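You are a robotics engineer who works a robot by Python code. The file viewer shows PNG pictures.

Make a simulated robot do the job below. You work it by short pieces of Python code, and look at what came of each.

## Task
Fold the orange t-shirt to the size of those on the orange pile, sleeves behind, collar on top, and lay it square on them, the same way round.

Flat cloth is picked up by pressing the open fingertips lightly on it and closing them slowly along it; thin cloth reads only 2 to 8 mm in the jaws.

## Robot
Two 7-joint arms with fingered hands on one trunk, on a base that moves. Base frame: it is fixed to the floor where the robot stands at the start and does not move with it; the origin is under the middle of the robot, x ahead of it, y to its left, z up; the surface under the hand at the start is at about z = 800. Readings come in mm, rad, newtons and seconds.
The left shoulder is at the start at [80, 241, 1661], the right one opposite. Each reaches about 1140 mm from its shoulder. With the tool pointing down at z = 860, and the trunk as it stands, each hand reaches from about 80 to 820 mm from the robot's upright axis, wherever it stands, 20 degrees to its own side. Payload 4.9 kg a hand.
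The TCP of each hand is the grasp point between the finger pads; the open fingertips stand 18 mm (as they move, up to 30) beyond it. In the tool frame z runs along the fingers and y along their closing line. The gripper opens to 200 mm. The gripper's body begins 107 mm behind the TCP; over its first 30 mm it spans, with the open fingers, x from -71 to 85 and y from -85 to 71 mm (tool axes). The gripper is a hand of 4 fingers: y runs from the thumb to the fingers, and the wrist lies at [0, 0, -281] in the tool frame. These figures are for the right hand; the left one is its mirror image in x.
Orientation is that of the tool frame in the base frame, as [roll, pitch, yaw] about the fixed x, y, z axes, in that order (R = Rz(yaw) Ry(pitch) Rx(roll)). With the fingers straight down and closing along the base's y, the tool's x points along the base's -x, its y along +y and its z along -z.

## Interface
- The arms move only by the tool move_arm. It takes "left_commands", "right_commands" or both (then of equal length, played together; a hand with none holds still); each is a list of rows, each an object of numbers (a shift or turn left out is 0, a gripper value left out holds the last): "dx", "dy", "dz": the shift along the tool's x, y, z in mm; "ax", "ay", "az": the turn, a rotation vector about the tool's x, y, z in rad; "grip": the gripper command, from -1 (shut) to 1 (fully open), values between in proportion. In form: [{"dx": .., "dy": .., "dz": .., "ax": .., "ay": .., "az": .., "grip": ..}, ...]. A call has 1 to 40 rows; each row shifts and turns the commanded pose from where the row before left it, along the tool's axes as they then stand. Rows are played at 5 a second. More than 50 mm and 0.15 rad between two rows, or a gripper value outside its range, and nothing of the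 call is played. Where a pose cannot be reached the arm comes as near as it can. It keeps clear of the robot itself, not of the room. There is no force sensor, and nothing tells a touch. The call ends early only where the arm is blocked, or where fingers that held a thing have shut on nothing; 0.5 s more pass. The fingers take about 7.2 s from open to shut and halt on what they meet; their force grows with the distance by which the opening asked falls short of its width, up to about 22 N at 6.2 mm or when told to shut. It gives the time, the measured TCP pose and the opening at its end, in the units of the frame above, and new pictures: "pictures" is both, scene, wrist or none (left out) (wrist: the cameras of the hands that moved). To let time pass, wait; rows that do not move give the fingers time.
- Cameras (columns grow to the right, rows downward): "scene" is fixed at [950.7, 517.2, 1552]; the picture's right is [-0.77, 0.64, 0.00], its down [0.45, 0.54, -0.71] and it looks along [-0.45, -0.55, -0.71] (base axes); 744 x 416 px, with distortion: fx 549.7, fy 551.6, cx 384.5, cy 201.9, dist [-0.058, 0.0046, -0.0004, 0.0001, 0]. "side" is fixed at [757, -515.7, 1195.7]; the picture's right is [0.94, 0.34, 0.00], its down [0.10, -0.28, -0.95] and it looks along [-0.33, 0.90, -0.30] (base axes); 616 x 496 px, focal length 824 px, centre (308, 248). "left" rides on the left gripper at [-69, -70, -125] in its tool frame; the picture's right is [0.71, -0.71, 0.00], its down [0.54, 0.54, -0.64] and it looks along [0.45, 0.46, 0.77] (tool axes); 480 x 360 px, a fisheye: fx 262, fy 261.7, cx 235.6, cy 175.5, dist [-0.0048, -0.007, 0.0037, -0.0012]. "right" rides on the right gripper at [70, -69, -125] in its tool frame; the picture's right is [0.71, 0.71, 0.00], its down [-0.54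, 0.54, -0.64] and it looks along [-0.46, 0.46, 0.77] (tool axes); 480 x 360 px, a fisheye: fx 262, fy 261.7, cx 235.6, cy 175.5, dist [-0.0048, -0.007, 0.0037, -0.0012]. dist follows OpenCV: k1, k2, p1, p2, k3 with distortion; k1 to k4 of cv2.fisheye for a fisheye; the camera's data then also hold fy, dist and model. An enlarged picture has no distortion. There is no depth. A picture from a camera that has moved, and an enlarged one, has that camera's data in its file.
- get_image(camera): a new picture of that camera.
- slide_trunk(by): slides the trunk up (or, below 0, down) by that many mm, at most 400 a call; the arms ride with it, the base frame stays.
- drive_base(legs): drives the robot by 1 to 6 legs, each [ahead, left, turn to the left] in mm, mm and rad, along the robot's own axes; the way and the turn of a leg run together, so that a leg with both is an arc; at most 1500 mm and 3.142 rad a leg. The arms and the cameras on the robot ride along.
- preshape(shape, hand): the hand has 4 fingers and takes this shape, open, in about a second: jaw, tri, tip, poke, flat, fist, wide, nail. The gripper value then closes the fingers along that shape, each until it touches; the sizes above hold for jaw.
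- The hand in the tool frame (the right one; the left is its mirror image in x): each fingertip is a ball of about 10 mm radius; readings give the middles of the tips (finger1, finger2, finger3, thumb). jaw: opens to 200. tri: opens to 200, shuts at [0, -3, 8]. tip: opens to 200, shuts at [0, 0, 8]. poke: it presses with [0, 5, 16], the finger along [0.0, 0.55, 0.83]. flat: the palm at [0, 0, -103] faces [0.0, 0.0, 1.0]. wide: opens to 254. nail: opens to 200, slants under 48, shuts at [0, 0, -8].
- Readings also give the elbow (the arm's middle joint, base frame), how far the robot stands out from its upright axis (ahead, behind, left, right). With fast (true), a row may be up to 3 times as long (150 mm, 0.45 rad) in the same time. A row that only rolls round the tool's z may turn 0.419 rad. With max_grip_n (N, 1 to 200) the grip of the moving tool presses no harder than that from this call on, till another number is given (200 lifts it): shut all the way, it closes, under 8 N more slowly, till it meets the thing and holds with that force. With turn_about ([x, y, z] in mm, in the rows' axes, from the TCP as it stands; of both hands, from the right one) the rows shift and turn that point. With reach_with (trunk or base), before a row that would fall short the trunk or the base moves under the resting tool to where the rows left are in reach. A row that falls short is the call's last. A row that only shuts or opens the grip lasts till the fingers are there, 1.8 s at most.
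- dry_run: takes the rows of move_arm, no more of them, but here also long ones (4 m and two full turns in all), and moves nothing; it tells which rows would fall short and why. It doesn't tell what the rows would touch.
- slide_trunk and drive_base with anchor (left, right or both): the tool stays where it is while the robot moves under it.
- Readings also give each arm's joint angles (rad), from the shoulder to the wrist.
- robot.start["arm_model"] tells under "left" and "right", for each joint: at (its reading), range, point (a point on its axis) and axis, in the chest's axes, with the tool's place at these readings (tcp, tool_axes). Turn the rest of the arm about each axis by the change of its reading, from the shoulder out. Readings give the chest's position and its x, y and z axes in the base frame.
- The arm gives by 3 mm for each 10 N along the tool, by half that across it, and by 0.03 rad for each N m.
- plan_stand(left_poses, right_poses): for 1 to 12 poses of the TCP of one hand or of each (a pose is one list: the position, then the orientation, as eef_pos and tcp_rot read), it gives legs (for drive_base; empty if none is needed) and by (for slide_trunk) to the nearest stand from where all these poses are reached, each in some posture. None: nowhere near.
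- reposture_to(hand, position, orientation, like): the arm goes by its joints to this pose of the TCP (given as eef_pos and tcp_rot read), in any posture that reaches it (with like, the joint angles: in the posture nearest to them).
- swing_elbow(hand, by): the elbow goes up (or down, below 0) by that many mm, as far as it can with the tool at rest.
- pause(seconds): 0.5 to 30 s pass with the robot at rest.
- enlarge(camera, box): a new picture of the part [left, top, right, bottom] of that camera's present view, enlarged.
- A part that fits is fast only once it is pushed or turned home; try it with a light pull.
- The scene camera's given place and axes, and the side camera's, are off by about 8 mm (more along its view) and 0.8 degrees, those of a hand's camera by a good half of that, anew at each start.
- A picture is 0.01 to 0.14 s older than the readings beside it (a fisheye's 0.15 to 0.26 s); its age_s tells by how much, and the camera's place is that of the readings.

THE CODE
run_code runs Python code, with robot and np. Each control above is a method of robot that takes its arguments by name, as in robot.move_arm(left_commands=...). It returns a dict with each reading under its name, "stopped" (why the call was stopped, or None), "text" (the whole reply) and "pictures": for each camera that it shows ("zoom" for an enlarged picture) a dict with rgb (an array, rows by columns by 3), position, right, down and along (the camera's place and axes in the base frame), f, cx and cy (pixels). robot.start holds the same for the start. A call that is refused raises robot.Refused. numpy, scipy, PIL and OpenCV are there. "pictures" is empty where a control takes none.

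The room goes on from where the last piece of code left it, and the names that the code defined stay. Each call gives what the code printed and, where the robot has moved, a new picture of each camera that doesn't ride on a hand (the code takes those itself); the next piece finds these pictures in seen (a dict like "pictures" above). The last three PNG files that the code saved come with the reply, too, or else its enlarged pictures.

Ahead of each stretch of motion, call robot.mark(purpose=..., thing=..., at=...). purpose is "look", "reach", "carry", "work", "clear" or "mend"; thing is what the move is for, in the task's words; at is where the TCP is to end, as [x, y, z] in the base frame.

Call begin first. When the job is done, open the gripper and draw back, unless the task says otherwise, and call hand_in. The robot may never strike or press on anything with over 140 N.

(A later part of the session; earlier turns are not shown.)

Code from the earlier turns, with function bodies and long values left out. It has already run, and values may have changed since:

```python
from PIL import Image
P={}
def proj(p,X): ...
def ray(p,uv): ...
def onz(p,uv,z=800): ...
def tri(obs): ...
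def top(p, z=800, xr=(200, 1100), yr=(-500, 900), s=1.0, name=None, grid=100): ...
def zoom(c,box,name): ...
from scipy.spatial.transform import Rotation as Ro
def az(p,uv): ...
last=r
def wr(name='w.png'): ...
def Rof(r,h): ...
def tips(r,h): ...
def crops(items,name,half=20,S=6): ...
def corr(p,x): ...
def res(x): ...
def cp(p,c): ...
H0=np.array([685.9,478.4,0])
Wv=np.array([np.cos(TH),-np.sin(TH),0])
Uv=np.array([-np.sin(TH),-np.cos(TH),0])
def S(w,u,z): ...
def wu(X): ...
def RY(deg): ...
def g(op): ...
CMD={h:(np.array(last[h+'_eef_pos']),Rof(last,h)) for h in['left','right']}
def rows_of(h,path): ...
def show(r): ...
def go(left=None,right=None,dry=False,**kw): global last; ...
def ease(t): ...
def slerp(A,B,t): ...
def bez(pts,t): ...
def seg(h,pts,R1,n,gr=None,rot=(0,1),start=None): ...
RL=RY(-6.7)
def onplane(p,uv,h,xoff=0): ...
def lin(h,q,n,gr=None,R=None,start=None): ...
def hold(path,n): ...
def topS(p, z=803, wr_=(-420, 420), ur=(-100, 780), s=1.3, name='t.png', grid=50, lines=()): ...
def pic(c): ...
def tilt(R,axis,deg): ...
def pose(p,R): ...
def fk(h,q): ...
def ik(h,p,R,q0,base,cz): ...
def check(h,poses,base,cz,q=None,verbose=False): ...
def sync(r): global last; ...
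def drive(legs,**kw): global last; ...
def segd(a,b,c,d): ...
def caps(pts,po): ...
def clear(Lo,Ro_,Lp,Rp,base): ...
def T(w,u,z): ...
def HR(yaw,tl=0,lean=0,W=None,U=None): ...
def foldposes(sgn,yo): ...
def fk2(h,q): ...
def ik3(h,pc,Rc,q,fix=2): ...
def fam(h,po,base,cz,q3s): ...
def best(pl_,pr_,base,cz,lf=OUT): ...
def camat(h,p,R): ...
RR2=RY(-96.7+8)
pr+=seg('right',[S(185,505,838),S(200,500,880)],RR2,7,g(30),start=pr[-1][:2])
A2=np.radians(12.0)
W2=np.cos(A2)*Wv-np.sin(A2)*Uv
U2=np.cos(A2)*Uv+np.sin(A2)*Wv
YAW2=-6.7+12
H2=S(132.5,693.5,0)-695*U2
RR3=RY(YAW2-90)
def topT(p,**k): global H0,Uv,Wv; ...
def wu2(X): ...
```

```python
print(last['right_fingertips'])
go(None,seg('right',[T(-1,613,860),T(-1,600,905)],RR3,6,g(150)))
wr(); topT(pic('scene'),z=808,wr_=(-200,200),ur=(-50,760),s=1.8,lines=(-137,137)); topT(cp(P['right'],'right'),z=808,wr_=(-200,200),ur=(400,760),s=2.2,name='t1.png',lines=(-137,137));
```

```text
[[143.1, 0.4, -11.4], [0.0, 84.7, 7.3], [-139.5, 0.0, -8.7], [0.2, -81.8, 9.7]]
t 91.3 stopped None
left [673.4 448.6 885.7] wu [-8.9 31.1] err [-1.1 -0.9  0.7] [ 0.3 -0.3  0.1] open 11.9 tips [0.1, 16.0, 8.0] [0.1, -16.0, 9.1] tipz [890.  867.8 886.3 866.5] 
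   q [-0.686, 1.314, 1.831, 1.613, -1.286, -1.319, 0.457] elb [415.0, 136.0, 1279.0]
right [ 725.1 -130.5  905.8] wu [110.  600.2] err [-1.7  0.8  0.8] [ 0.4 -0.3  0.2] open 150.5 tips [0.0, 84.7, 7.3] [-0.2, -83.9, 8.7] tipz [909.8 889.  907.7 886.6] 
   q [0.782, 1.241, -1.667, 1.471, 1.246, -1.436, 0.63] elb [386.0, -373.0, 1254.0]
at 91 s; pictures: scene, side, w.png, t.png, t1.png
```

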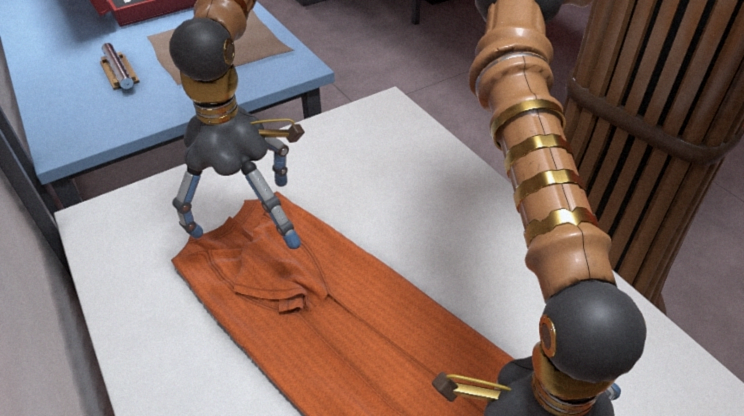

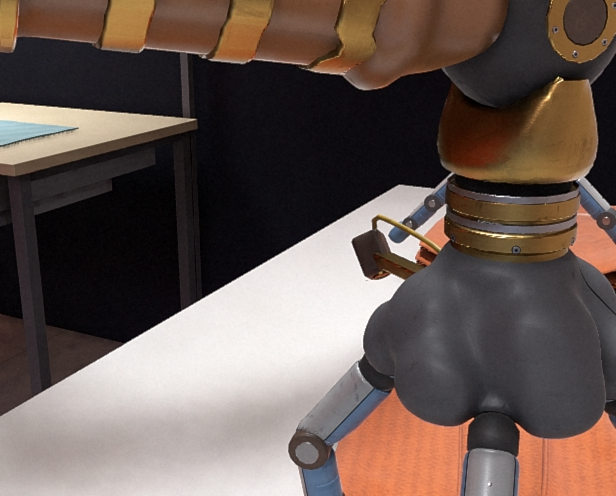

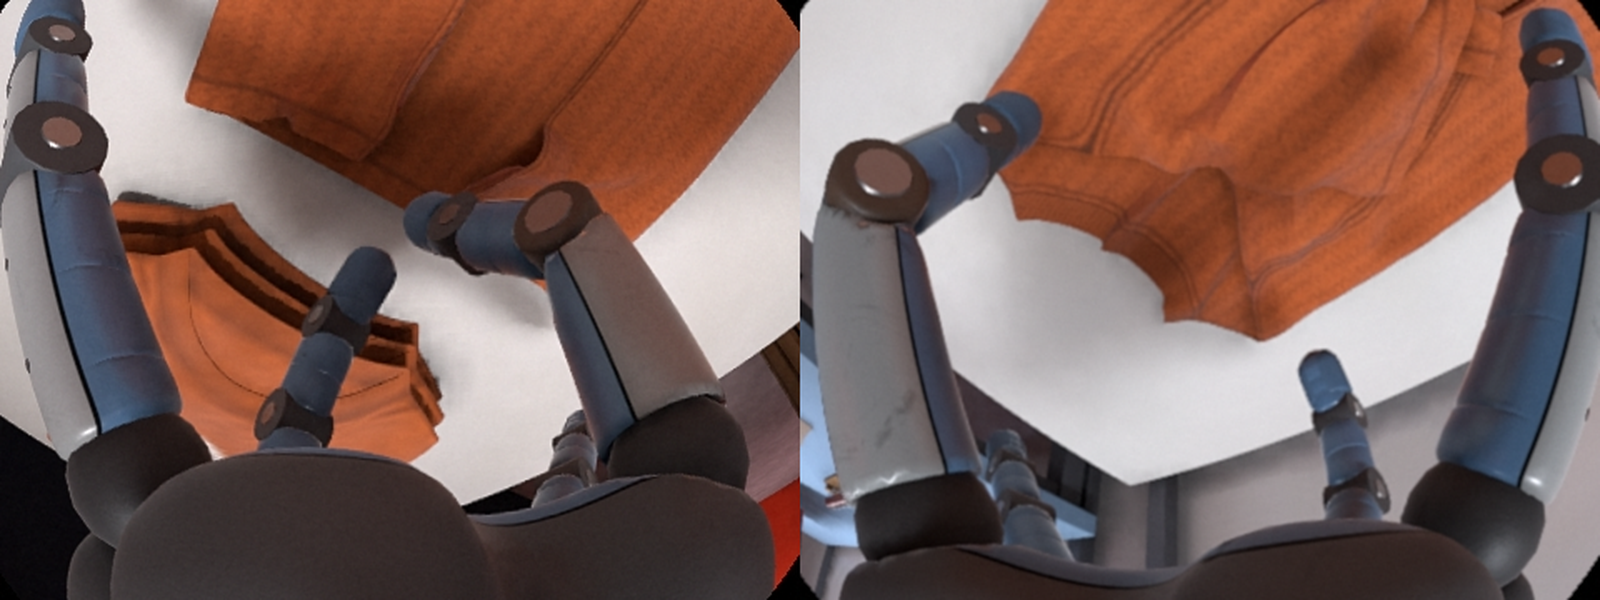

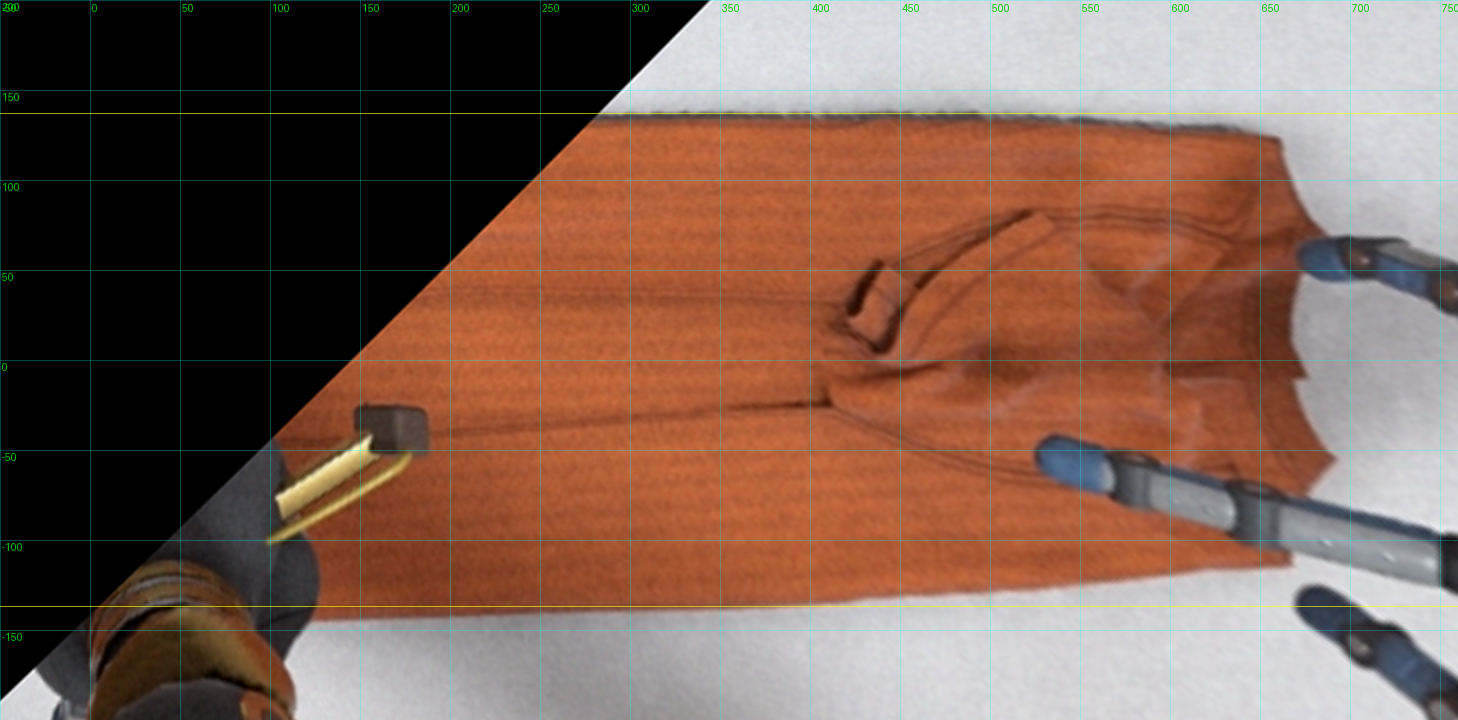

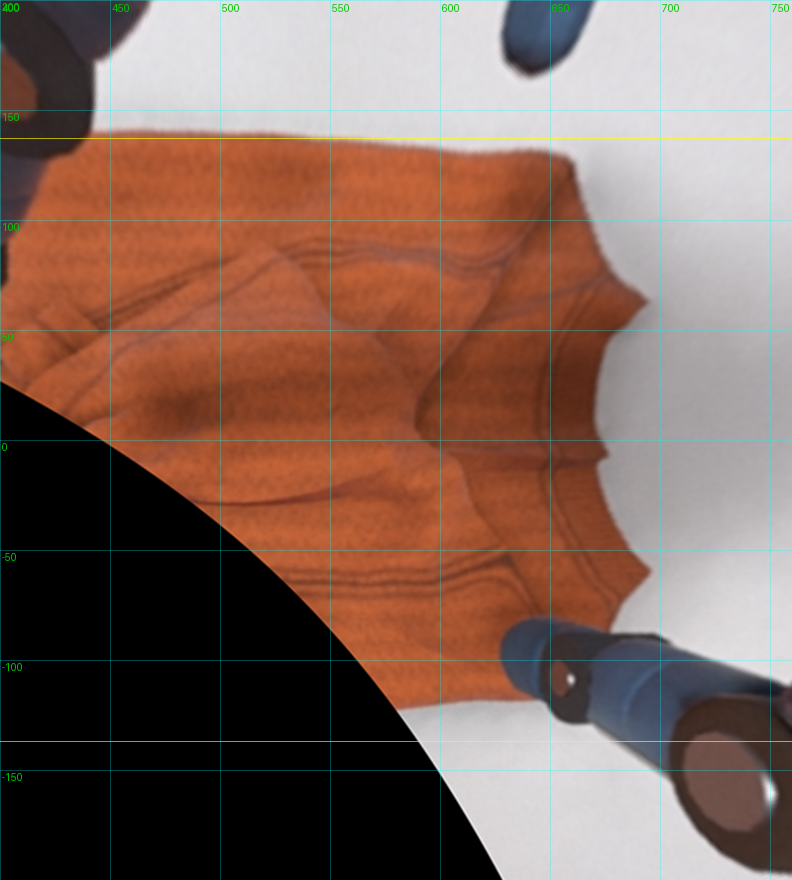

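```python
def HR2(yaw,tl=0,lean=0,axisyaw=None):
    # axisyaw: direction of the line between the hands (deg); tl>0 wrist toward its -y side
    a=np.radians(YAW2 if axisyaw is None else axisyaw); W=np.array([np.cos(a),np.sin(a),0]); U=np.array([np.sin(a),-np.cos(a),0])
    return tilt(tilt(RY(yaw),U,-lean),W,tl)
def pair(c,ay,half=102,tl=0,yo=-13,lean=4):
    a=np.radians(ay); W=np.array([np.cos(a),np.sin(a),0]); c=np.asarray(c,float)
    return (c+half*W,HR2(ay+180+yo,tl,lean,ay)),(c-half*W,HR2(ay+180+yo,tl,-lean,ay))
seq=[pair(T(-18,35,822),YAW2),pair(S(-20,10,1090),-3),pair(S(0,170,1090),-1,tl=12),pair(S(30,460,850),0,tl=30)]
for b in[(100,150,-.17),(90,200,-.1),(70,200,-.2),(100,220,0)]:
    for cz in[1403,1480,1550]:
        print(b,cz,*[best(l,r,b,cz) for l,r in seq])
print()
q0=np.array(last['left_joint angles'])
for cz in[1403,1500,1580]:
  for z in[960,1000]:
    a=fam('left',(S(-9,60,z),RL),(-24,135,0),cz,[1.8])
    for b_ in fam('left',(S(20,60,z),RY(YAW2+167)),(-24,135,0),cz,[-1.0,-1.5]):
        path=np.array([fk2('left',a[0][0]+(b_[0]-a[0][0])*t)[0] for t in np.linspace(0,1,11)])
        print(cz,z,b_[0].round(2),'dev',(path-np.linspace(path[0],path[-1],11))[5].round())
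```

```text
(100, 150, -0.17) 1403 56[0.53,0.19|-1.0,-2.8] 47[0.41,0.28|-1.0,-2.7] 77[0.43,0.36|-0.6,-2.6] 77[0.45,0.21|-0.5,2.8]
(100, 150, -0.17) 1480 45[0.58,0.28|-1.1,2.7] 47[0.60,0.29|-1.0,-2.7] 77[0.42,0.36|-0.6,-2.6] 77[0.20,0.43|-0.7,2.6]
(100, 150, -0.17) 1550 -5[0.49,0.28|-1.3,2.7] 41[0.55,0.27|-1.0,-2.7] 77[0.47,0.45|-0.6,-2.5] L--
(90, 200, -0.1) 1403 72[0.57,0.26|-0.9,-2.7] 58[0.42,0.34|-1.0,-2.7] 77[0.44,0.36|-0.6,-2.6] L--
(90, 200, -0.1) 1480 62[0.63,0.32|-1.0,2.7] 59[0.61,0.35|-1.0,-2.7] 77[0.44,0.34|-0.6,-2.7] L--
(90, 200, -0.1) 1550 21[0.54,0.34|-1.2,2.7] 54[0.57,0.36|-1.0,-2.6] 77[0.47,0.46|-0.6,-2.5] L--
(70, 200, -0.2) 1403 69[0.57,0.20|-0.9,2.7] 55[0.42,0.23|-1.0,-2.8] 77[0.44,0.24|-0.6,-2.8] 77[0.05,0.58|-0.7,2.4]
(70, 200, -0.2) 1480 59[0.62,0.36|-1.0,2.6] 56[0.60,0.24|-1.0,-2.8] 77[0.43,0.30|-0.6,-2.7] L--
(70, 200, -0.2) 1550 16[0.53,0.38|-1.2,2.6] 51[0.57,0.23|-1.0,-2.8] 77[0.47,0.33|-0.6,-2.7] L--
(100, 220, 0) 1403 77[0.60,0.36|-0.9,-2.6] 63[0.42,0.43|-0.9,-2.6] 77[0.45,0.34|-0.6,-2.6] L--
(100, 220, 0) 1480 70[0.66,0.30|-0.9,-2.7] 64[0.61,0.45|-0.9,-2.6] 77[0.44,0.37|-0.6,-2.6] L--
(100, 220, 0) 1550 32[0.57,0.34|-1.2,2.7] 60[0.59,0.47|-0.9,-2.5] 77[0.47,0.43|-0.6,-2.5] L--

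1403 960 [ 0.85  1.16 -1.5   1.6   1.16 -1.65 -0.99] dev [206. 112. 709.]
1403 1000 [ 0.85  1.23 -1.5   1.63  1.24 -1.66 -0.96] dev [167. 113. 750.]
1500 960 [ 0.7   0.67 -1.    1.48  0.57 -1.84 -1.35] dev [219. 190. 389.]
1500 960 [ 0.84  0.99 -1.5   1.48  0.99 -1.59 -1.09] dev [274. 105. 605.]
1500 1000 [ 0.7   0.71 -1.    1.54  0.62 -1.91 -1.31] dev [210. 197. 417.]
1500 1000 [ 0.85  1.05 -1.5   1.54  1.05 -1.62 -1.05] dev [250. 109. 648.]
1580 960 [ 0.67  0.61 -1.    1.35  0.51 -1.7  -1.41] dev [231. 174. 337.]
1580 960 [ 0.81  0.89 -1.5   1.35  0.89 -1.49 -1.16] dev [307.  94. 521.]
1580 1000 [ 0.69  0.63 -1.    1.42  0.54 -1.77 -1.38] dev [226. 183. 363.]
1580 1000 [ 0.83  0.94 -1.5   1.42  0.94 -1.54 -1.12] dev [293. 100. 562.]
at 91 s; pictures: none, as the robot has not moved
```

```python
print([(round(float(x[0][2]),1),round(float(x[2]),2),int(x[1][3][2])) for x in fam('left',CMD['left'],(-24,135,0),1480,np.arange(1.8,-1.9,-.3))])
robot.mark(purpose='reach',thing='hem of the t-shirt',at=T(84,35,823).tolist())
r=robot.slide_trunk(by=77,anchor='both'); last=r; show(r)
r=robot.swing_elbow(hand='left',by=-400); last=r; show(r); print(r['text'].split('\n')[0], r['chest position'])
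```

```text
[(1.8, 0.68, 1282), (1.5, 0.44, 1195), (1.2, 0.29, 1137), (0.9, 0.2, 1106), (0.6, 0.16, 1091), (0.3, 0.14, 1084), (-0.0, 0.14, 1082), (-0.3, 0.14, 1084), (-0.6, 0.16, 1091), (-0.9, 0.2, 1106), (-1.2, 0.29, 1137), (-1.5, 0.44, 1194), (-1.8, 0.68, 1282)]
t 93.1 stopped None
left [673.3 448.8 885.1] wu [-9.1 30.9] err [-1.2 -0.7  0.1] [ 0.3 -0.3  0.1] open 11.9 tips [0.1, 16.0, 8.0] [0.1, -16.0, 9.1] tipz [889.4 867.2 885.7 865.9] 
   q [-0.656, 1.222, 1.892, 1.497, -1.22, -1.234, 0.496] elb [411.0, 155.0, 1315.0]
right [ 725.2 -130.4  905.2] wu [110.1 600.1] err [-1.6  0.9  0.2] [ 0.4 -0.2  0.3] open 150.5 tips [0.0, 84.7, 7.3] [-0.2, -83.9, 8.7] tipz [909.2 888.2 907.1 886.2] 
   q [0.752, 1.161, -1.723, 1.36, 1.192, -1.34, 0.586] elb [384.0, -353.0, 1295.0]
t 96.4 stopped None
left [673.1 449.4 885.6] wu [-9.3 30.3] err [-1.4 -0.1  0.6] [ 0.3 -0.3  0.1] open 11.9 tips [0.1, 16.0, 8.0] [0.1, -16.0, 9.1] tipz [889.9 867.7 886.2 866.4] 
   q [-0.204, 0.417, 0.443, 1.496, -0.187, -1.859, 1.194] elb [271.0, 351.0, 1086.0]
right [ 725.1 -130.   906.1] wu [109.9 599.7] err [-1.7  1.3  1.1] [ 0.4 -0.2  0.2] open 150.5 tips [0.0, 84.7, 7.3] [-0.2, -83.9, 8.7] tipz [910.1 889.1 908.  887.1] 
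   q [0.752, 1.161, -1.721, 1.358, 1.192, -1.339, 0.585] elb [384.0, -353.0, 1296.0]
time: 96.4 [-15.4, 134.9, 1480.0]
at 96 s; pictures: scene, side
```

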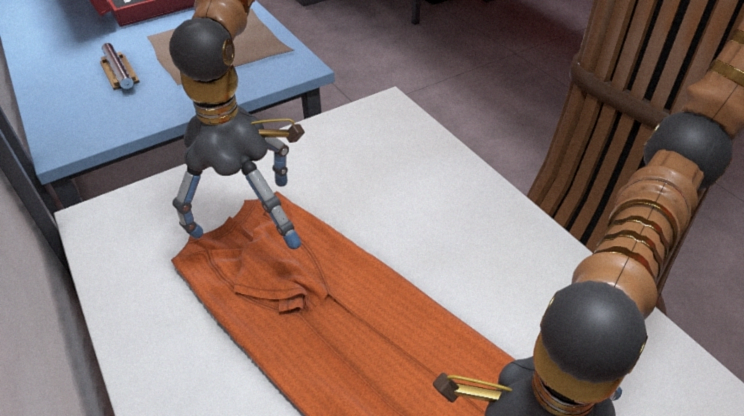

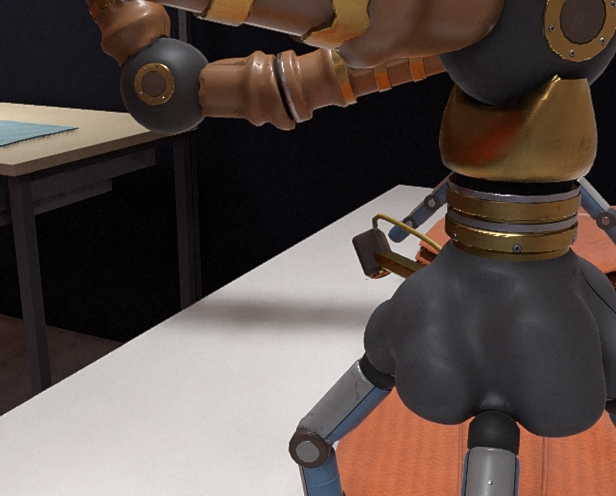

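```python
TB=np.array([100,150,-.17]); b0=np.array(last['robot x, y, heading'])
Rz=lambda a:Ro.from_euler('z',a).as_matrix()
def pre(po):
    M=Rz(b0[2]-TB[2]); p=M@(po[0]-np.r_[TB[:2],0])+np.r_[b0[:2],0]; return p,M@po[1]
YO=13
LT=pre((T(84,40,935),HR2(YAW2+180+YO,0,4)))
q0=np.array(last['left_joint angles'])
for b_ in fam('left',LT,b0,1482,[-0.8,-1.1,-1.4]):
    ps=[fk2('left',q0+(b_[0]-q0)*t) for t in np.linspace(0,1,11)]
    path=np.array([x[0] for x in ps])+last['chest position']
    low=min((x[0]+x[1]@np.array([s*146,0,-13]))[2]+1480-10 for x in ps for s in(1,-1))
    print(b_[0].round(2),round(b_[2],2),'dev',(path-np.linspace(path[0],path[-1],11))[5].round(),path[-1].round(),'low',round(low),'elbow',b_[1][3].round())
```

```text
[ 1.22  0.71 -1.4   1.74  0.76 -1.87 -0.73] 0.14 dev [123. -12. 117.] [576. 527. 935.] low 893 elbow [ 202.  641. 1147.]
at 96 s; pictures: none, as the robot has not moved
```

```python
like=fam('left',LT,b0,1482,[-1.4])[0][0]
r=robot.reposture_to(hand='left',position=[float(x) for x in LT[0]],orientation=[float(x) for x in Ro.from_matrix(LT[1]).as_euler('xyz')],like=[float(x) for x in like])
last=r; CMD['left']=LT; show(r); print(r['stands out'])
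```

```text
t 102.4 stopped None
left [577.5 528.1 934.6] wu [-113.5  -36.7] err [-0.   0.5 -0.4] [-0.1 -0.2  0.1] open 11.9 tips [0.1, 16.0, 8.0] [0.1, -16.0, 9.1] tipz [947.6 916.4 926.5 915.7] 
   q [1.22, 0.698, -1.388, 1.752, 0.752, -1.876, -0.742] elb [195.0, 638.0, 1143.0]
right [ 725.2 -129.2  906.3] wu [109.9 598.9] err [-1.6  2.1  1.3] [ 0.3 -0.2  0.2] open 150.5 tips [0.0, 84.7, 7.3] [-0.2, -83.9, 8.7] tipz [910.  889.3 908.5 887.3] 
   q [0.75, 1.159, -1.721, 1.354, 1.192, -1.339, 0.583] elb [384.0, -353.0, 1296.0]
[860.0, 300.0, 590.0, 570.0]
at 102 s; pictures: scene, side
```

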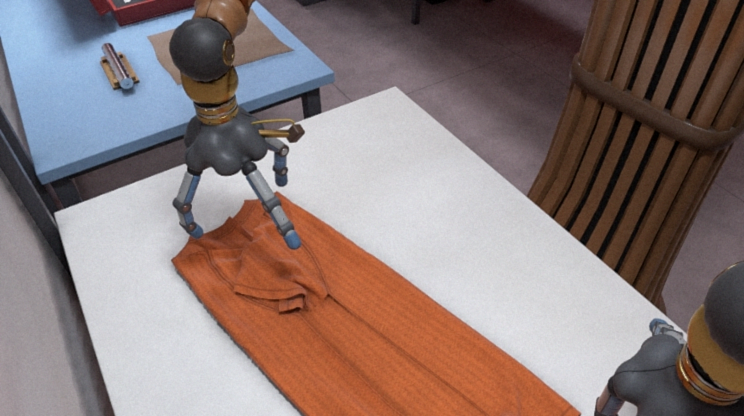

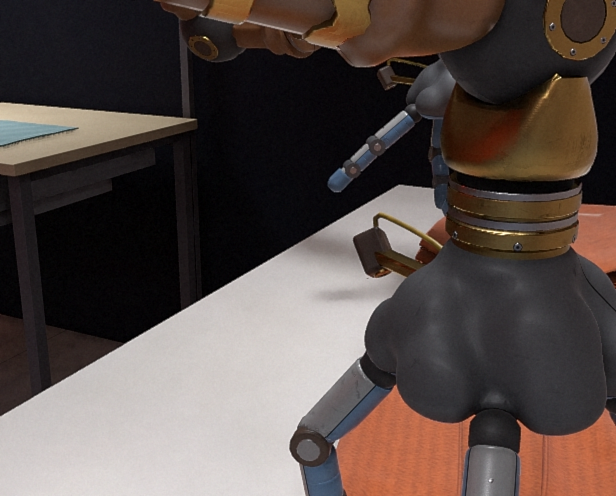

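```python
drive([[124,22,-0.17]])
RLh=HR2(YAW2+180+YO,0,4); RRh=HR2(YAW2+YO,0,-4)
pr=seg('right',[T(-60,400,930),T(-125,150,940),T(-121,40,880)],RRh,26,g(46),rot=(0,0.8))
pl=seg('left',[T(84,38,880)],RLh,10,g(46)); pl=[(CMD['left'][0],CMD['left'][1],g(46))]*16+pl
go(pl,pr,dry=True)
go(pl+seg('left',[T(84,38,822)],RLh,3,start=pl[-1][:2]),pr+seg('right',[T(-121,38,822)],RRh,3,start=pr[-1][:2]),dry=True)
wr()
```

```text
base [97.8, 147.7, -0.165] None
t 104.5 stopped None
left [760.  432.1 934.7] wu [79.  37.3] err [-0.   0.5 -0.4] [-0.1 -0.2  0.1] open 11.9 tips [0.1, 16.0, 8.0] [0.1, -16.0, 9.1] tipz [948.2 916.4 926.2 915.9] 
   q [1.215, 0.702, -1.386, 1.751, 0.752, -1.881, -0.737] elb [403.0, 605.0, 1144.0]
right [ 794.6 -240.2  906.1] wu [191.8 701. ] err [-1.6  2.1  1.3] [ 0.3 -0.2  0.2] open 150.5 tips [0.0, 84.7, 7.3] [-0.2, -83.9, 8.7] tipz [909.8 889.1 908.3 887.1] 
   q [0.75, 1.159, -1.721, 1.354, 1.192, -1.339, 0.585] elb [420.0, -403.0, 1296.0]
every row is in reach
left fingertips at the last pose, as now bent (base frame): [[622.0, 391.0, 903.0], [764.0, 422.0, 872.0], [898.0, 482.0, 882.0], [754.0, 452.0, 872.0]]
right fingertips at the last pose, as now bent (base frame): [[412.0, 369.0, 886.0], [524.0, 496.0, 874.0], [688.0, 462.0, 907.0], [578.0, 336.0, 876.0]]
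every row is in reach
left fingertips at the last pose, as now bent (base frame): [[622.0, 391.0, 845.0], [764.0, 422.0, 814.0], [898.0, 482.0, 824.0], [754.0, 452.0, 814.0]]
right fingertips at the last pose, as now bent (base frame): [[412.0, 371.0, 828.0], [524.0, 498.0, 816.0], [688.0, 464.0, 849.0], [578.0, 338.0, 818.0]]
at 105 s; pictures: scene, side, w.png
```

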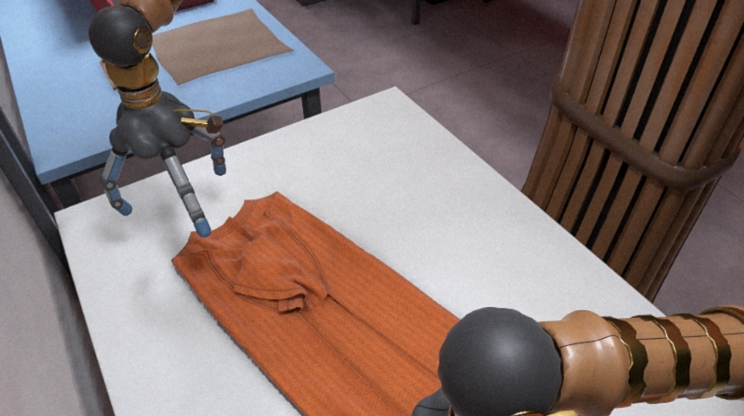

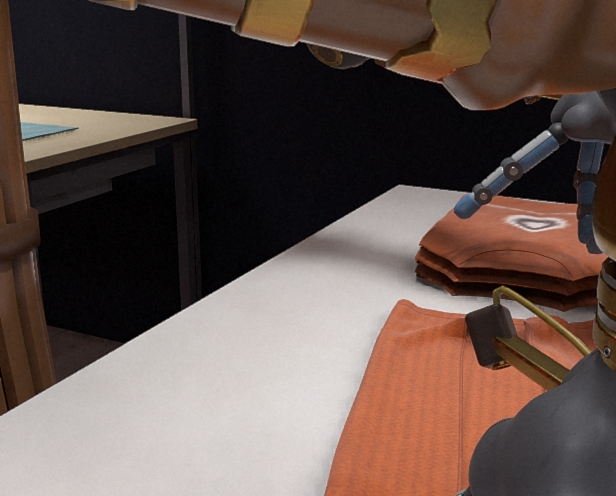

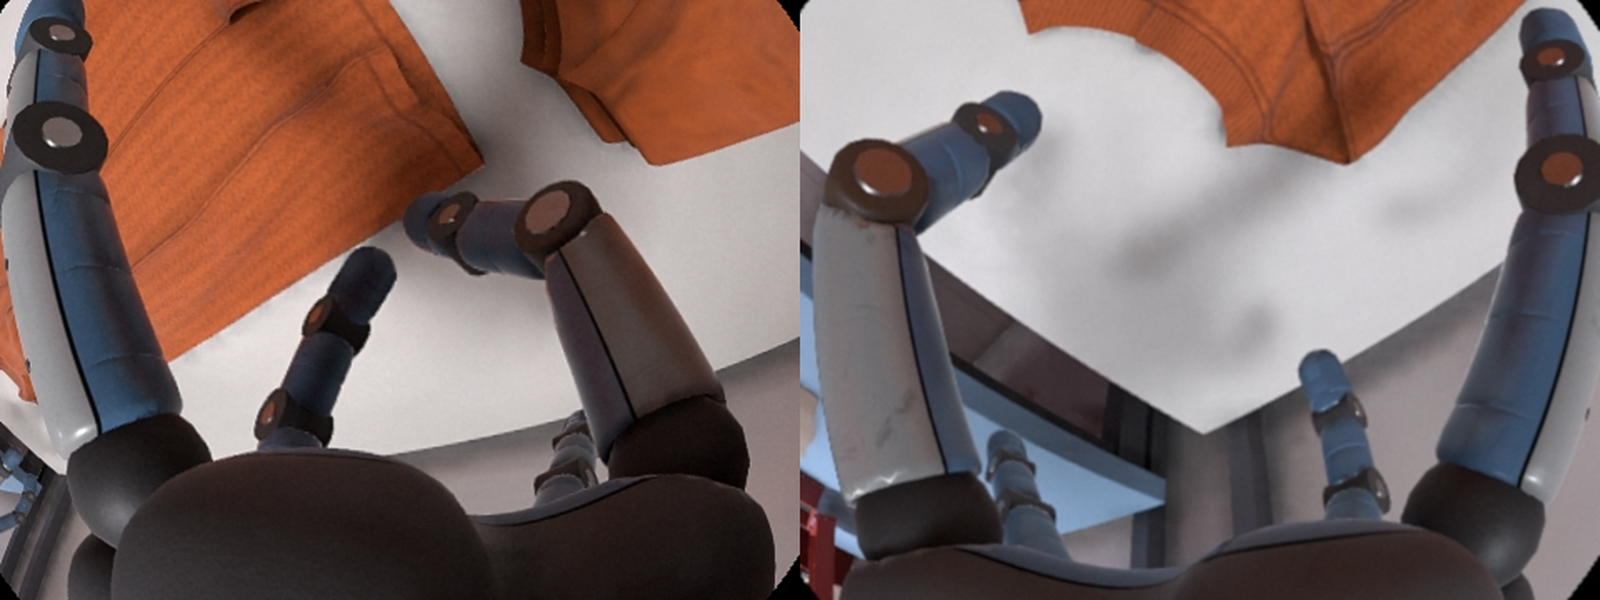

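```python
YO=-13
RLh=HR2(YAW2+180+YO,0,4); RRh=HR2(YAW2+YO,0,-4)
pr=seg('right',[T(-60,400,930),T(-125,150,930),T(-121,40,860)],RRh,26,g(46),rot=(0,0.8))
pl=seg('left',[T(84,38,860)],RLh,14,g(46),rot=(0,.7)); pl=hold(pl,12)
go(pl,pr,dry=True); go(pl,pr); wr()
a=topT(cp(P['left'],'left'),z=806,wr_=(-200,200),ur=(-100,200),s=2.2,name=None); b=topT(cp(P['right'],'right'),z=806,wr_=(-200,200),ur=(-100,200),s=2.2,name=None)
Image.fromarray(np.hstack([a,b])).save('t.png'); print([wu2(x) for h in['left','right'] for x in tips(last,h)])
```

```text
every row is in reach
left fingertips at the last pose, as now bent (base frame): [[616.0, 457.0, 883.0], [757.0, 421.0, 852.0], [904.0, 418.0, 863.0], [762.0, 453.0, 851.0]]
right fingertips at the last pose, as now bent (base frame): [[406.0, 435.0, 866.0], [563.0, 500.0, 857.0], [694.0, 397.0, 887.0], [541.0, 333.0, 853.0]]
t 110.6 stopped None
left [759.5 437.1 859.2] wu [77.9 32.4] err [-0.   1.  -0.8] [-0.1  0.   0.2] open 46.5 tips [-0.5, 32.7, 8.1] [0.1, -31.5, 7.9] tipz [872.7 841.7 850.7 840.8] 
   q [1.244, 0.77, -1.583, 1.627, 0.81, -1.655, -1.157] elb [405.0, 625.0, 1160.0]
right [551.3 416.1 864. ] wu [-126.4   77.6] err [-4.3  0.9  4. ] [ 0.4 -0.3  0.2] open 45.8 tips [-0.5, 33.0, 7.8] [0.3, -32.5, 8.1] tipz [854.6 847.  877.4 845.2] 
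   q [-0.367, 1.093, -1.747, 1.347, 1.045, -1.306, 0.229] elb [518.0, 13.0, 1268.0]
[array([-56.9,   4.6]), array([75.8, 68.8]), array([225.3,  68.9]), array([90.5,  6.3]), array([-265. ,    6.9]), array([-116.8,    6.6]), array([16.2, 71.5]), array([-132.1,   70.3])]
at 111 s; pictures: scene, side, w.png, t.png
```

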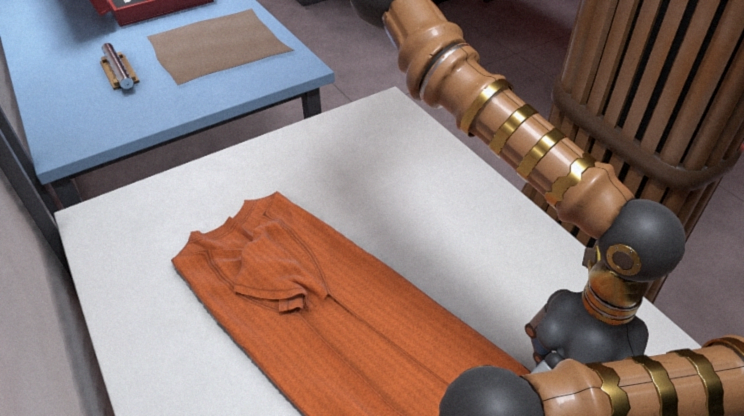

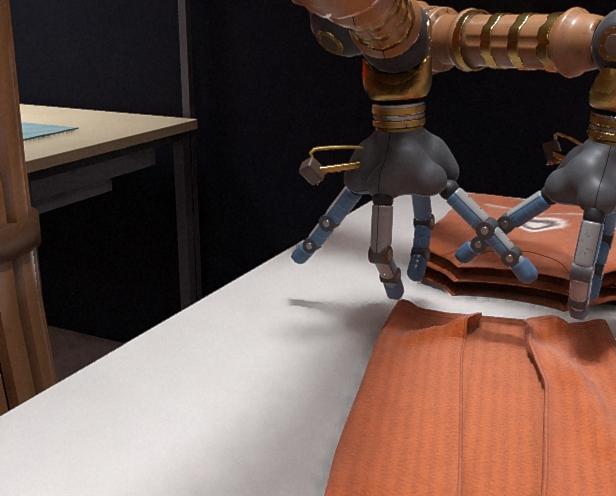

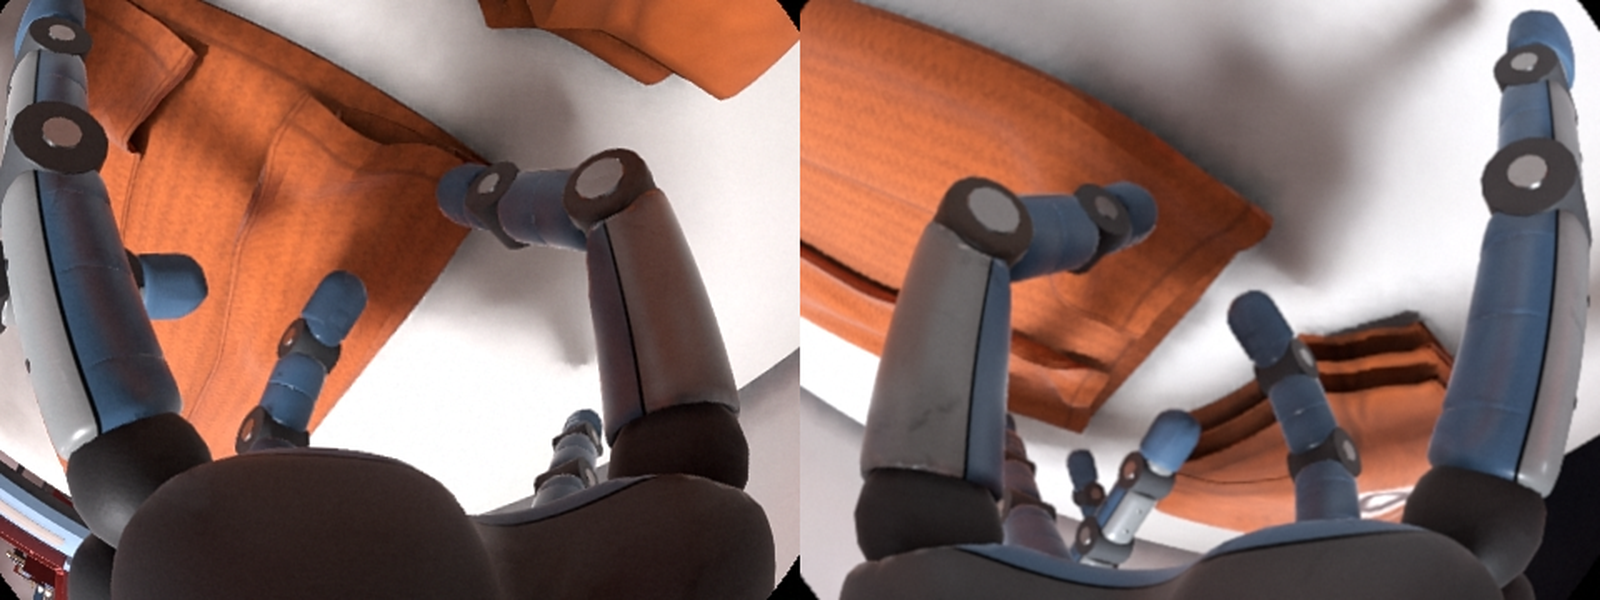

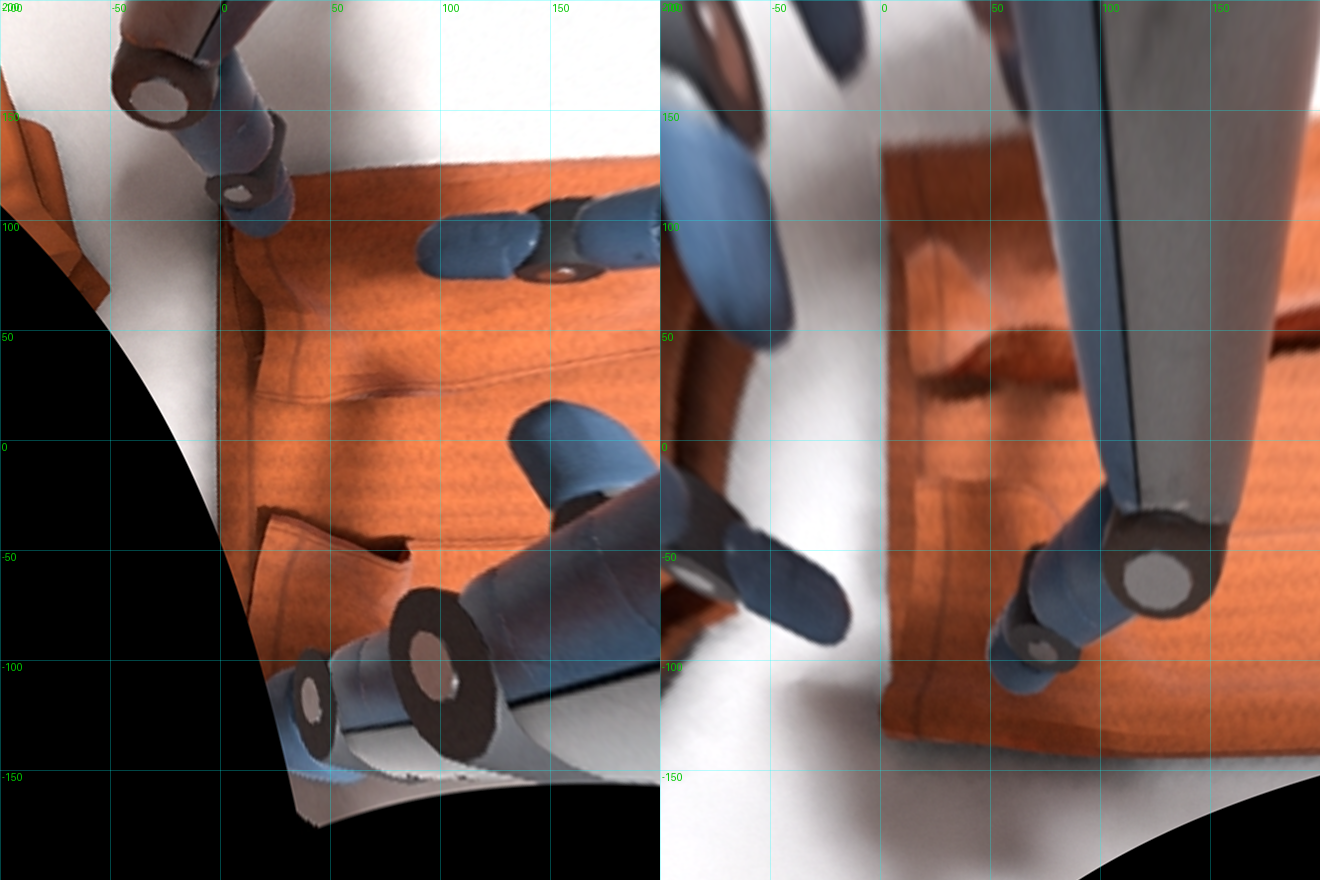

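```python
sync(last)
go(seg('left',[T(91,40,840),T(91,40,821.5)],RLh,5),seg('right',[T(-109,40,840),T(-109,40,821.5)],RRh,5))
robot.mark(purpose='work',thing='pinch the hem of the t-shirt',at=T(91,60,822).tolist())
dl=T(-5,21,0)-T(0,0,0)
go(hold(lin('left',T(91,40,821.5)+dl,8,-1),1),hold(lin('right',T(-109,40,821.5)+dl,8,-1),1)); wr()
```

```text
t 112.1 stopped None
left [766.8 435.1 823.1] wu [85.4 33.6] err [0.1 0.3 1.6] [ 0.1 -0.4 -0.4] open 46.5 tips [-0.5, 32.7, 8.1] [0.1, -31.5, 7.9] tipz [835.6 805.5 815.6 804.8] 
   q [1.213, 0.749, -1.592, 1.536, 0.782, -1.581, -1.196] elb [409.0, 613.0, 1153.0]
right [567.1 415.8 822.8] wu [-110.7   76. ] err [-0.4 -0.5  1.3] [0.  0.1 0.2] open 46.2 tips [-0.5, 33.0, 7.8] [-0.1, -31.9, 8.5] tipz [814.2 805.6 835.3 803.8] 
   q [-0.407, 1.058, -1.754, 1.206, 1.056, -1.234, 0.152] elb [506.0, 27.0, 1255.0]
t 114.5 stopped None
left [764.3 413.4 824.2] wu [85.4 55.4] err [ 0.6 -0.   2.7] [-0.1 -0.3 -0.3] open 0.0 tips [0.0, 10.2, 10.5] [-0.2, -10.8, 8.2] tipz [833.  803.9 813.5 805.8] 
   q [1.189, 0.737, -1.588, 1.55, 0.773, -1.592, -1.162] elb [412.0, 605.0, 1149.1]
right [564.8 395.1 822.7] wu [-110.6   96.9] err [0.3 0.2 1.2] [0.2 0.1 0.3] open 2.8 tips [1.8, 14.4, 8.1] [-0.1, -7.7, 8.7] tipz [810.2 804.8 832.3 803.9] 
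   q [-0.344, 1.049, -1.775, 1.279, 1.03, -1.243, 0.171] elb [511.0, 3.0, 1251.0]
at 115 s; pictures: scene, side, w.png
```

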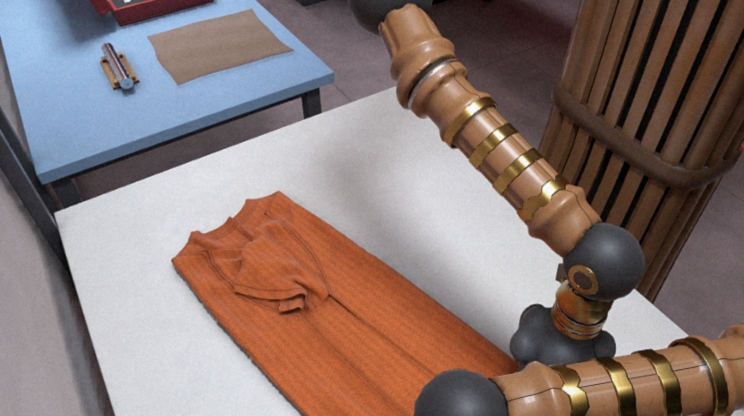

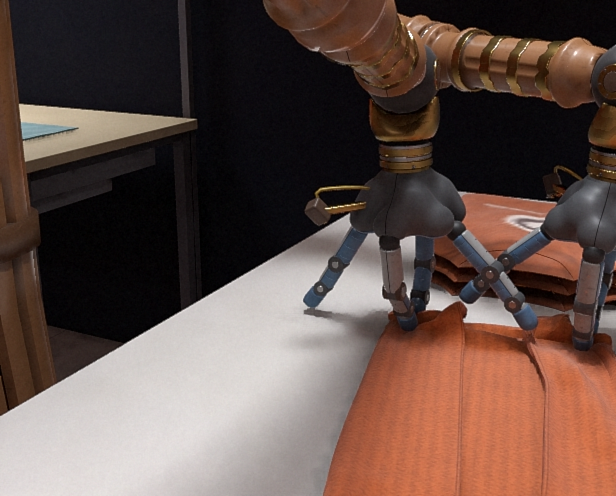

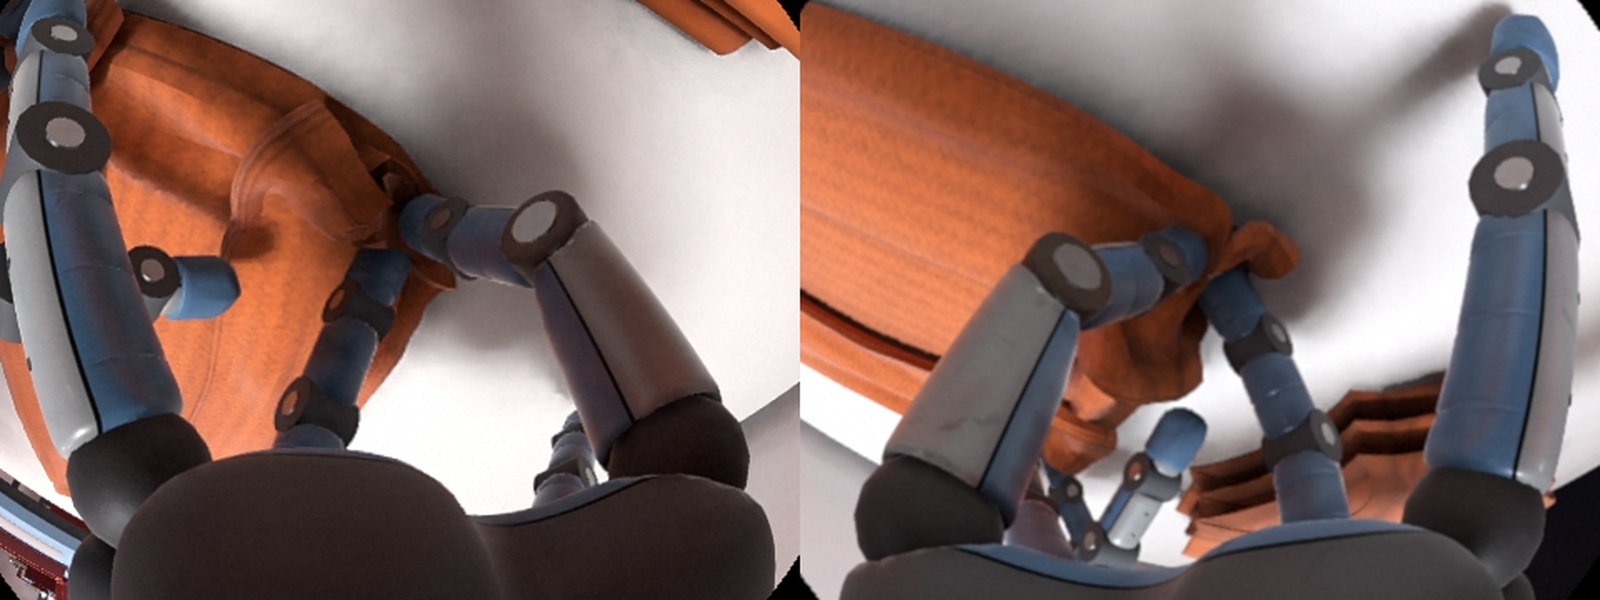

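```python
robot.mark(purpose='work',thing='fold the t-shirt in half, hem to collar',at=S(100,450,850).tolist())
def pairH(c,ay,tl=0,half=100,lean=4):
    a=np.radians(ay); W=np.array([np.cos(a),np.sin(a),0]); c=np.asarray(c,float)
    return (c+half*W,HR2(ay+180+YO,tl,lean,ay)),(c-half*W,HR2(ay+YO,tl,-lean,ay))
def pairpath(fn,pts,a0,a1,t0,t1,n,gr=None,tw=(0,1),**k):
    L=[];R=[]
    for i in range(1,n+1):
        t=i/n; e=ease(t); l,r=fn(bez(pts,e),a0+(a1-a0)*e,t0+(t1-t0)*ease((t-tw[0])/(tw[1]-tw[0])),**k); L.append(l+(gr,)); R.append(r+(gr,))
    return L,R
c0=(CMD['left'][0]+CMD['right'][0])/2
c1=S(-18,55,920)
pl,pr=pairpath(pairH,[c0,c0+[0,0,50],c1],YAW2,3,0,0,6)
go(pl,pr); wr()
```

```text
t 116.5 stopped None
left [761.7 431.4 920.6] wu [80.8 37.8] err [0.2 0.3 0.6] [-0.1 -0.6 -0.2] open 0.0 tips [0.3, 11.3, 10.4] [0.1, -8.2, 7.6] tipz [911.  900.4 897.7 902.9] 
   q [1.234, 0.822, -1.538, 1.733, 0.866, -1.749, -1.14] elb [416.0, 639.0, 1177.0]
right [561.5 420.4 919.3] wu [-116.8   72.1] err [-0.2 -0.2 -0.7] [-0.1  0.3  0.2] open 2.8 tips [2.3, 13.2, 8.2] [-0.1, -7.7, 8.7] tipz [898.2 901.1 910.8 900.5] 
   q [-0.358, 1.159, -1.705, 1.396, 1.112, -1.381, 0.264] elb [533.0, 13.0, 1296.0]
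at 117 s; pictures: scene, side, w.png
```

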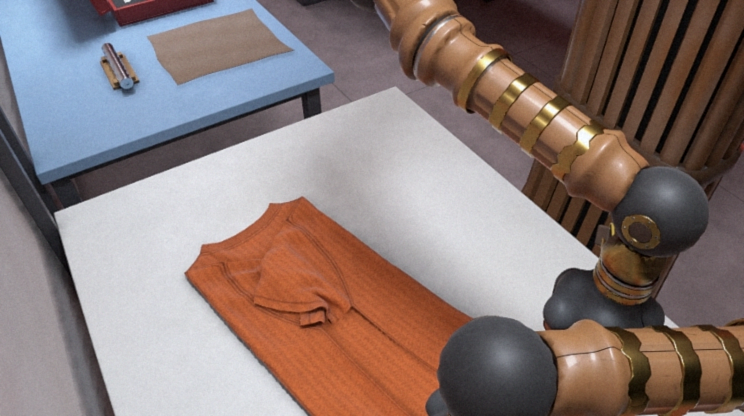

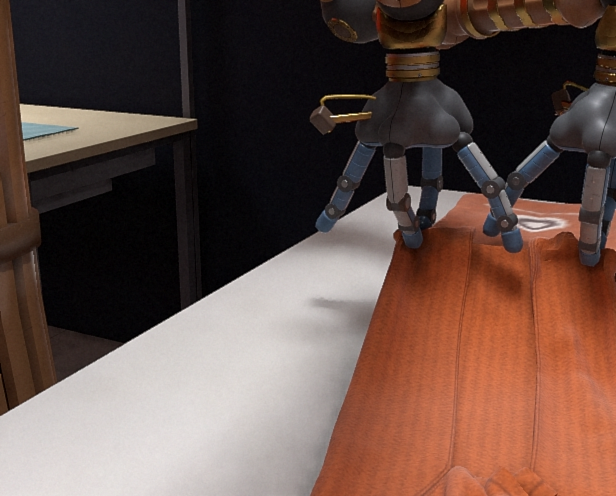

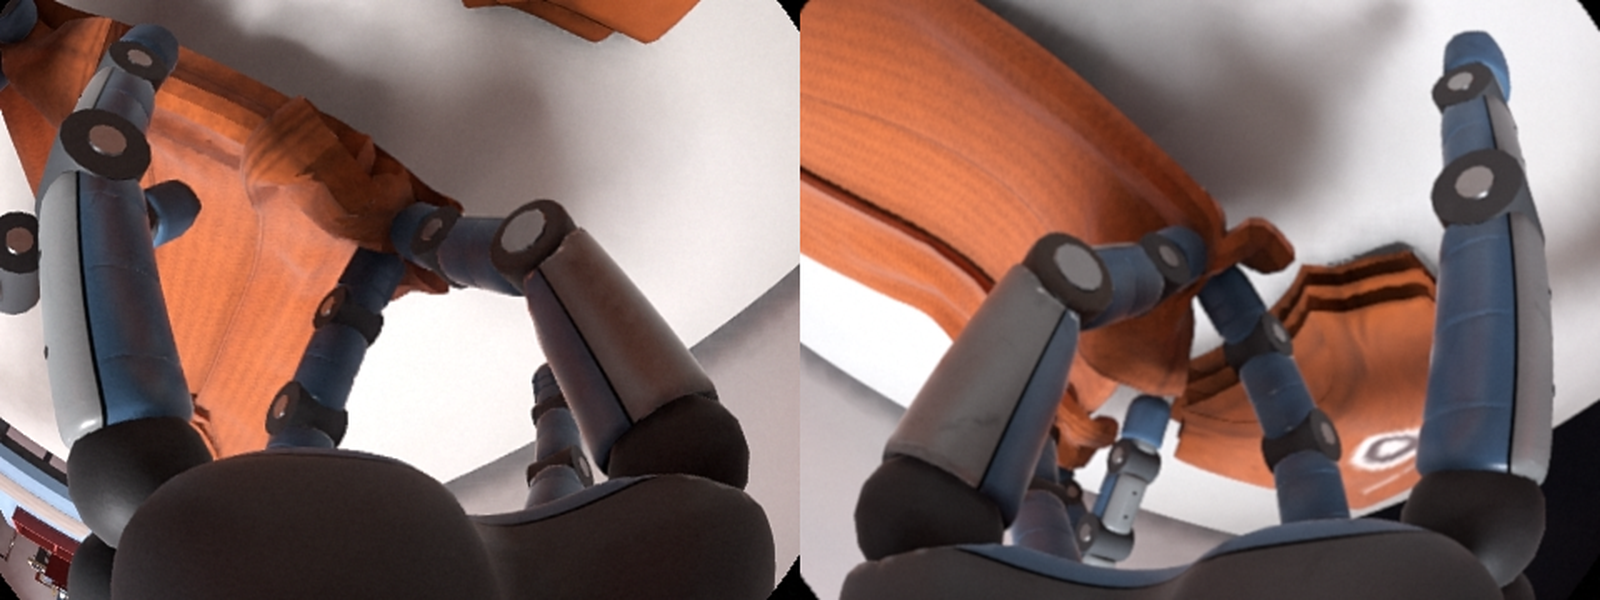

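```python
c2=S(-25,25,1090)
pl,pr=pairpath(pairH,[c1,c2],3,-1,0,0,10)
go(pl,pr,dry=True); go(pl,pr); wr(); topS(pic('scene'),z=808);
```

```text
every row is in reach
left fingertips at the last pose, as now bent (base frame): [[645.0, 483.0, 1092.0], [754.0, 444.0, 1081.0], [868.0, 426.0, 1078.0], [759.0, 463.0, 1083.0]]
right fingertips at the last pose, as now bent (base frame): [[438.0, 488.0, 1077.0], [561.0, 471.0, 1081.0], [671.0, 430.0, 1091.0], [557.0, 450.0, 1081.0]]
t 119.9 stopped None
left [ 757.4  455.3 1090.8] wu [73.7 14.6] err [-0.7  0.6  0.8] [-0.3 -0.1 -0.3] open 0.0 tips [0.3, 11.3, 10.4] [0.1, -8.2, 7.6] tipz [1082.  1070.6 1067.1 1073.1] 
   q [1.243, 1.258, -1.567, 1.909, 1.323, -1.717, -0.997] elb [459.0, 726.0, 1344.0]
right [ 558.3  458.5 1089.5] wu [-124.4   34.7] err [ 0.1  0.3 -0.5] [-0.1  0.   0.3] open 2.8 tips [2.3, 13.2, 8.2] [-0.2, -8.9, 7.4] tipz [1067.8 1071.3 1081.6 1072. ] 
   q [-0.412, 1.332, -1.534, 1.478, 1.257, -1.595, 0.382] elb [552.0, 41.0, 1377.0]
at 121 s; pictures: scene, side, w.png, t.png
```

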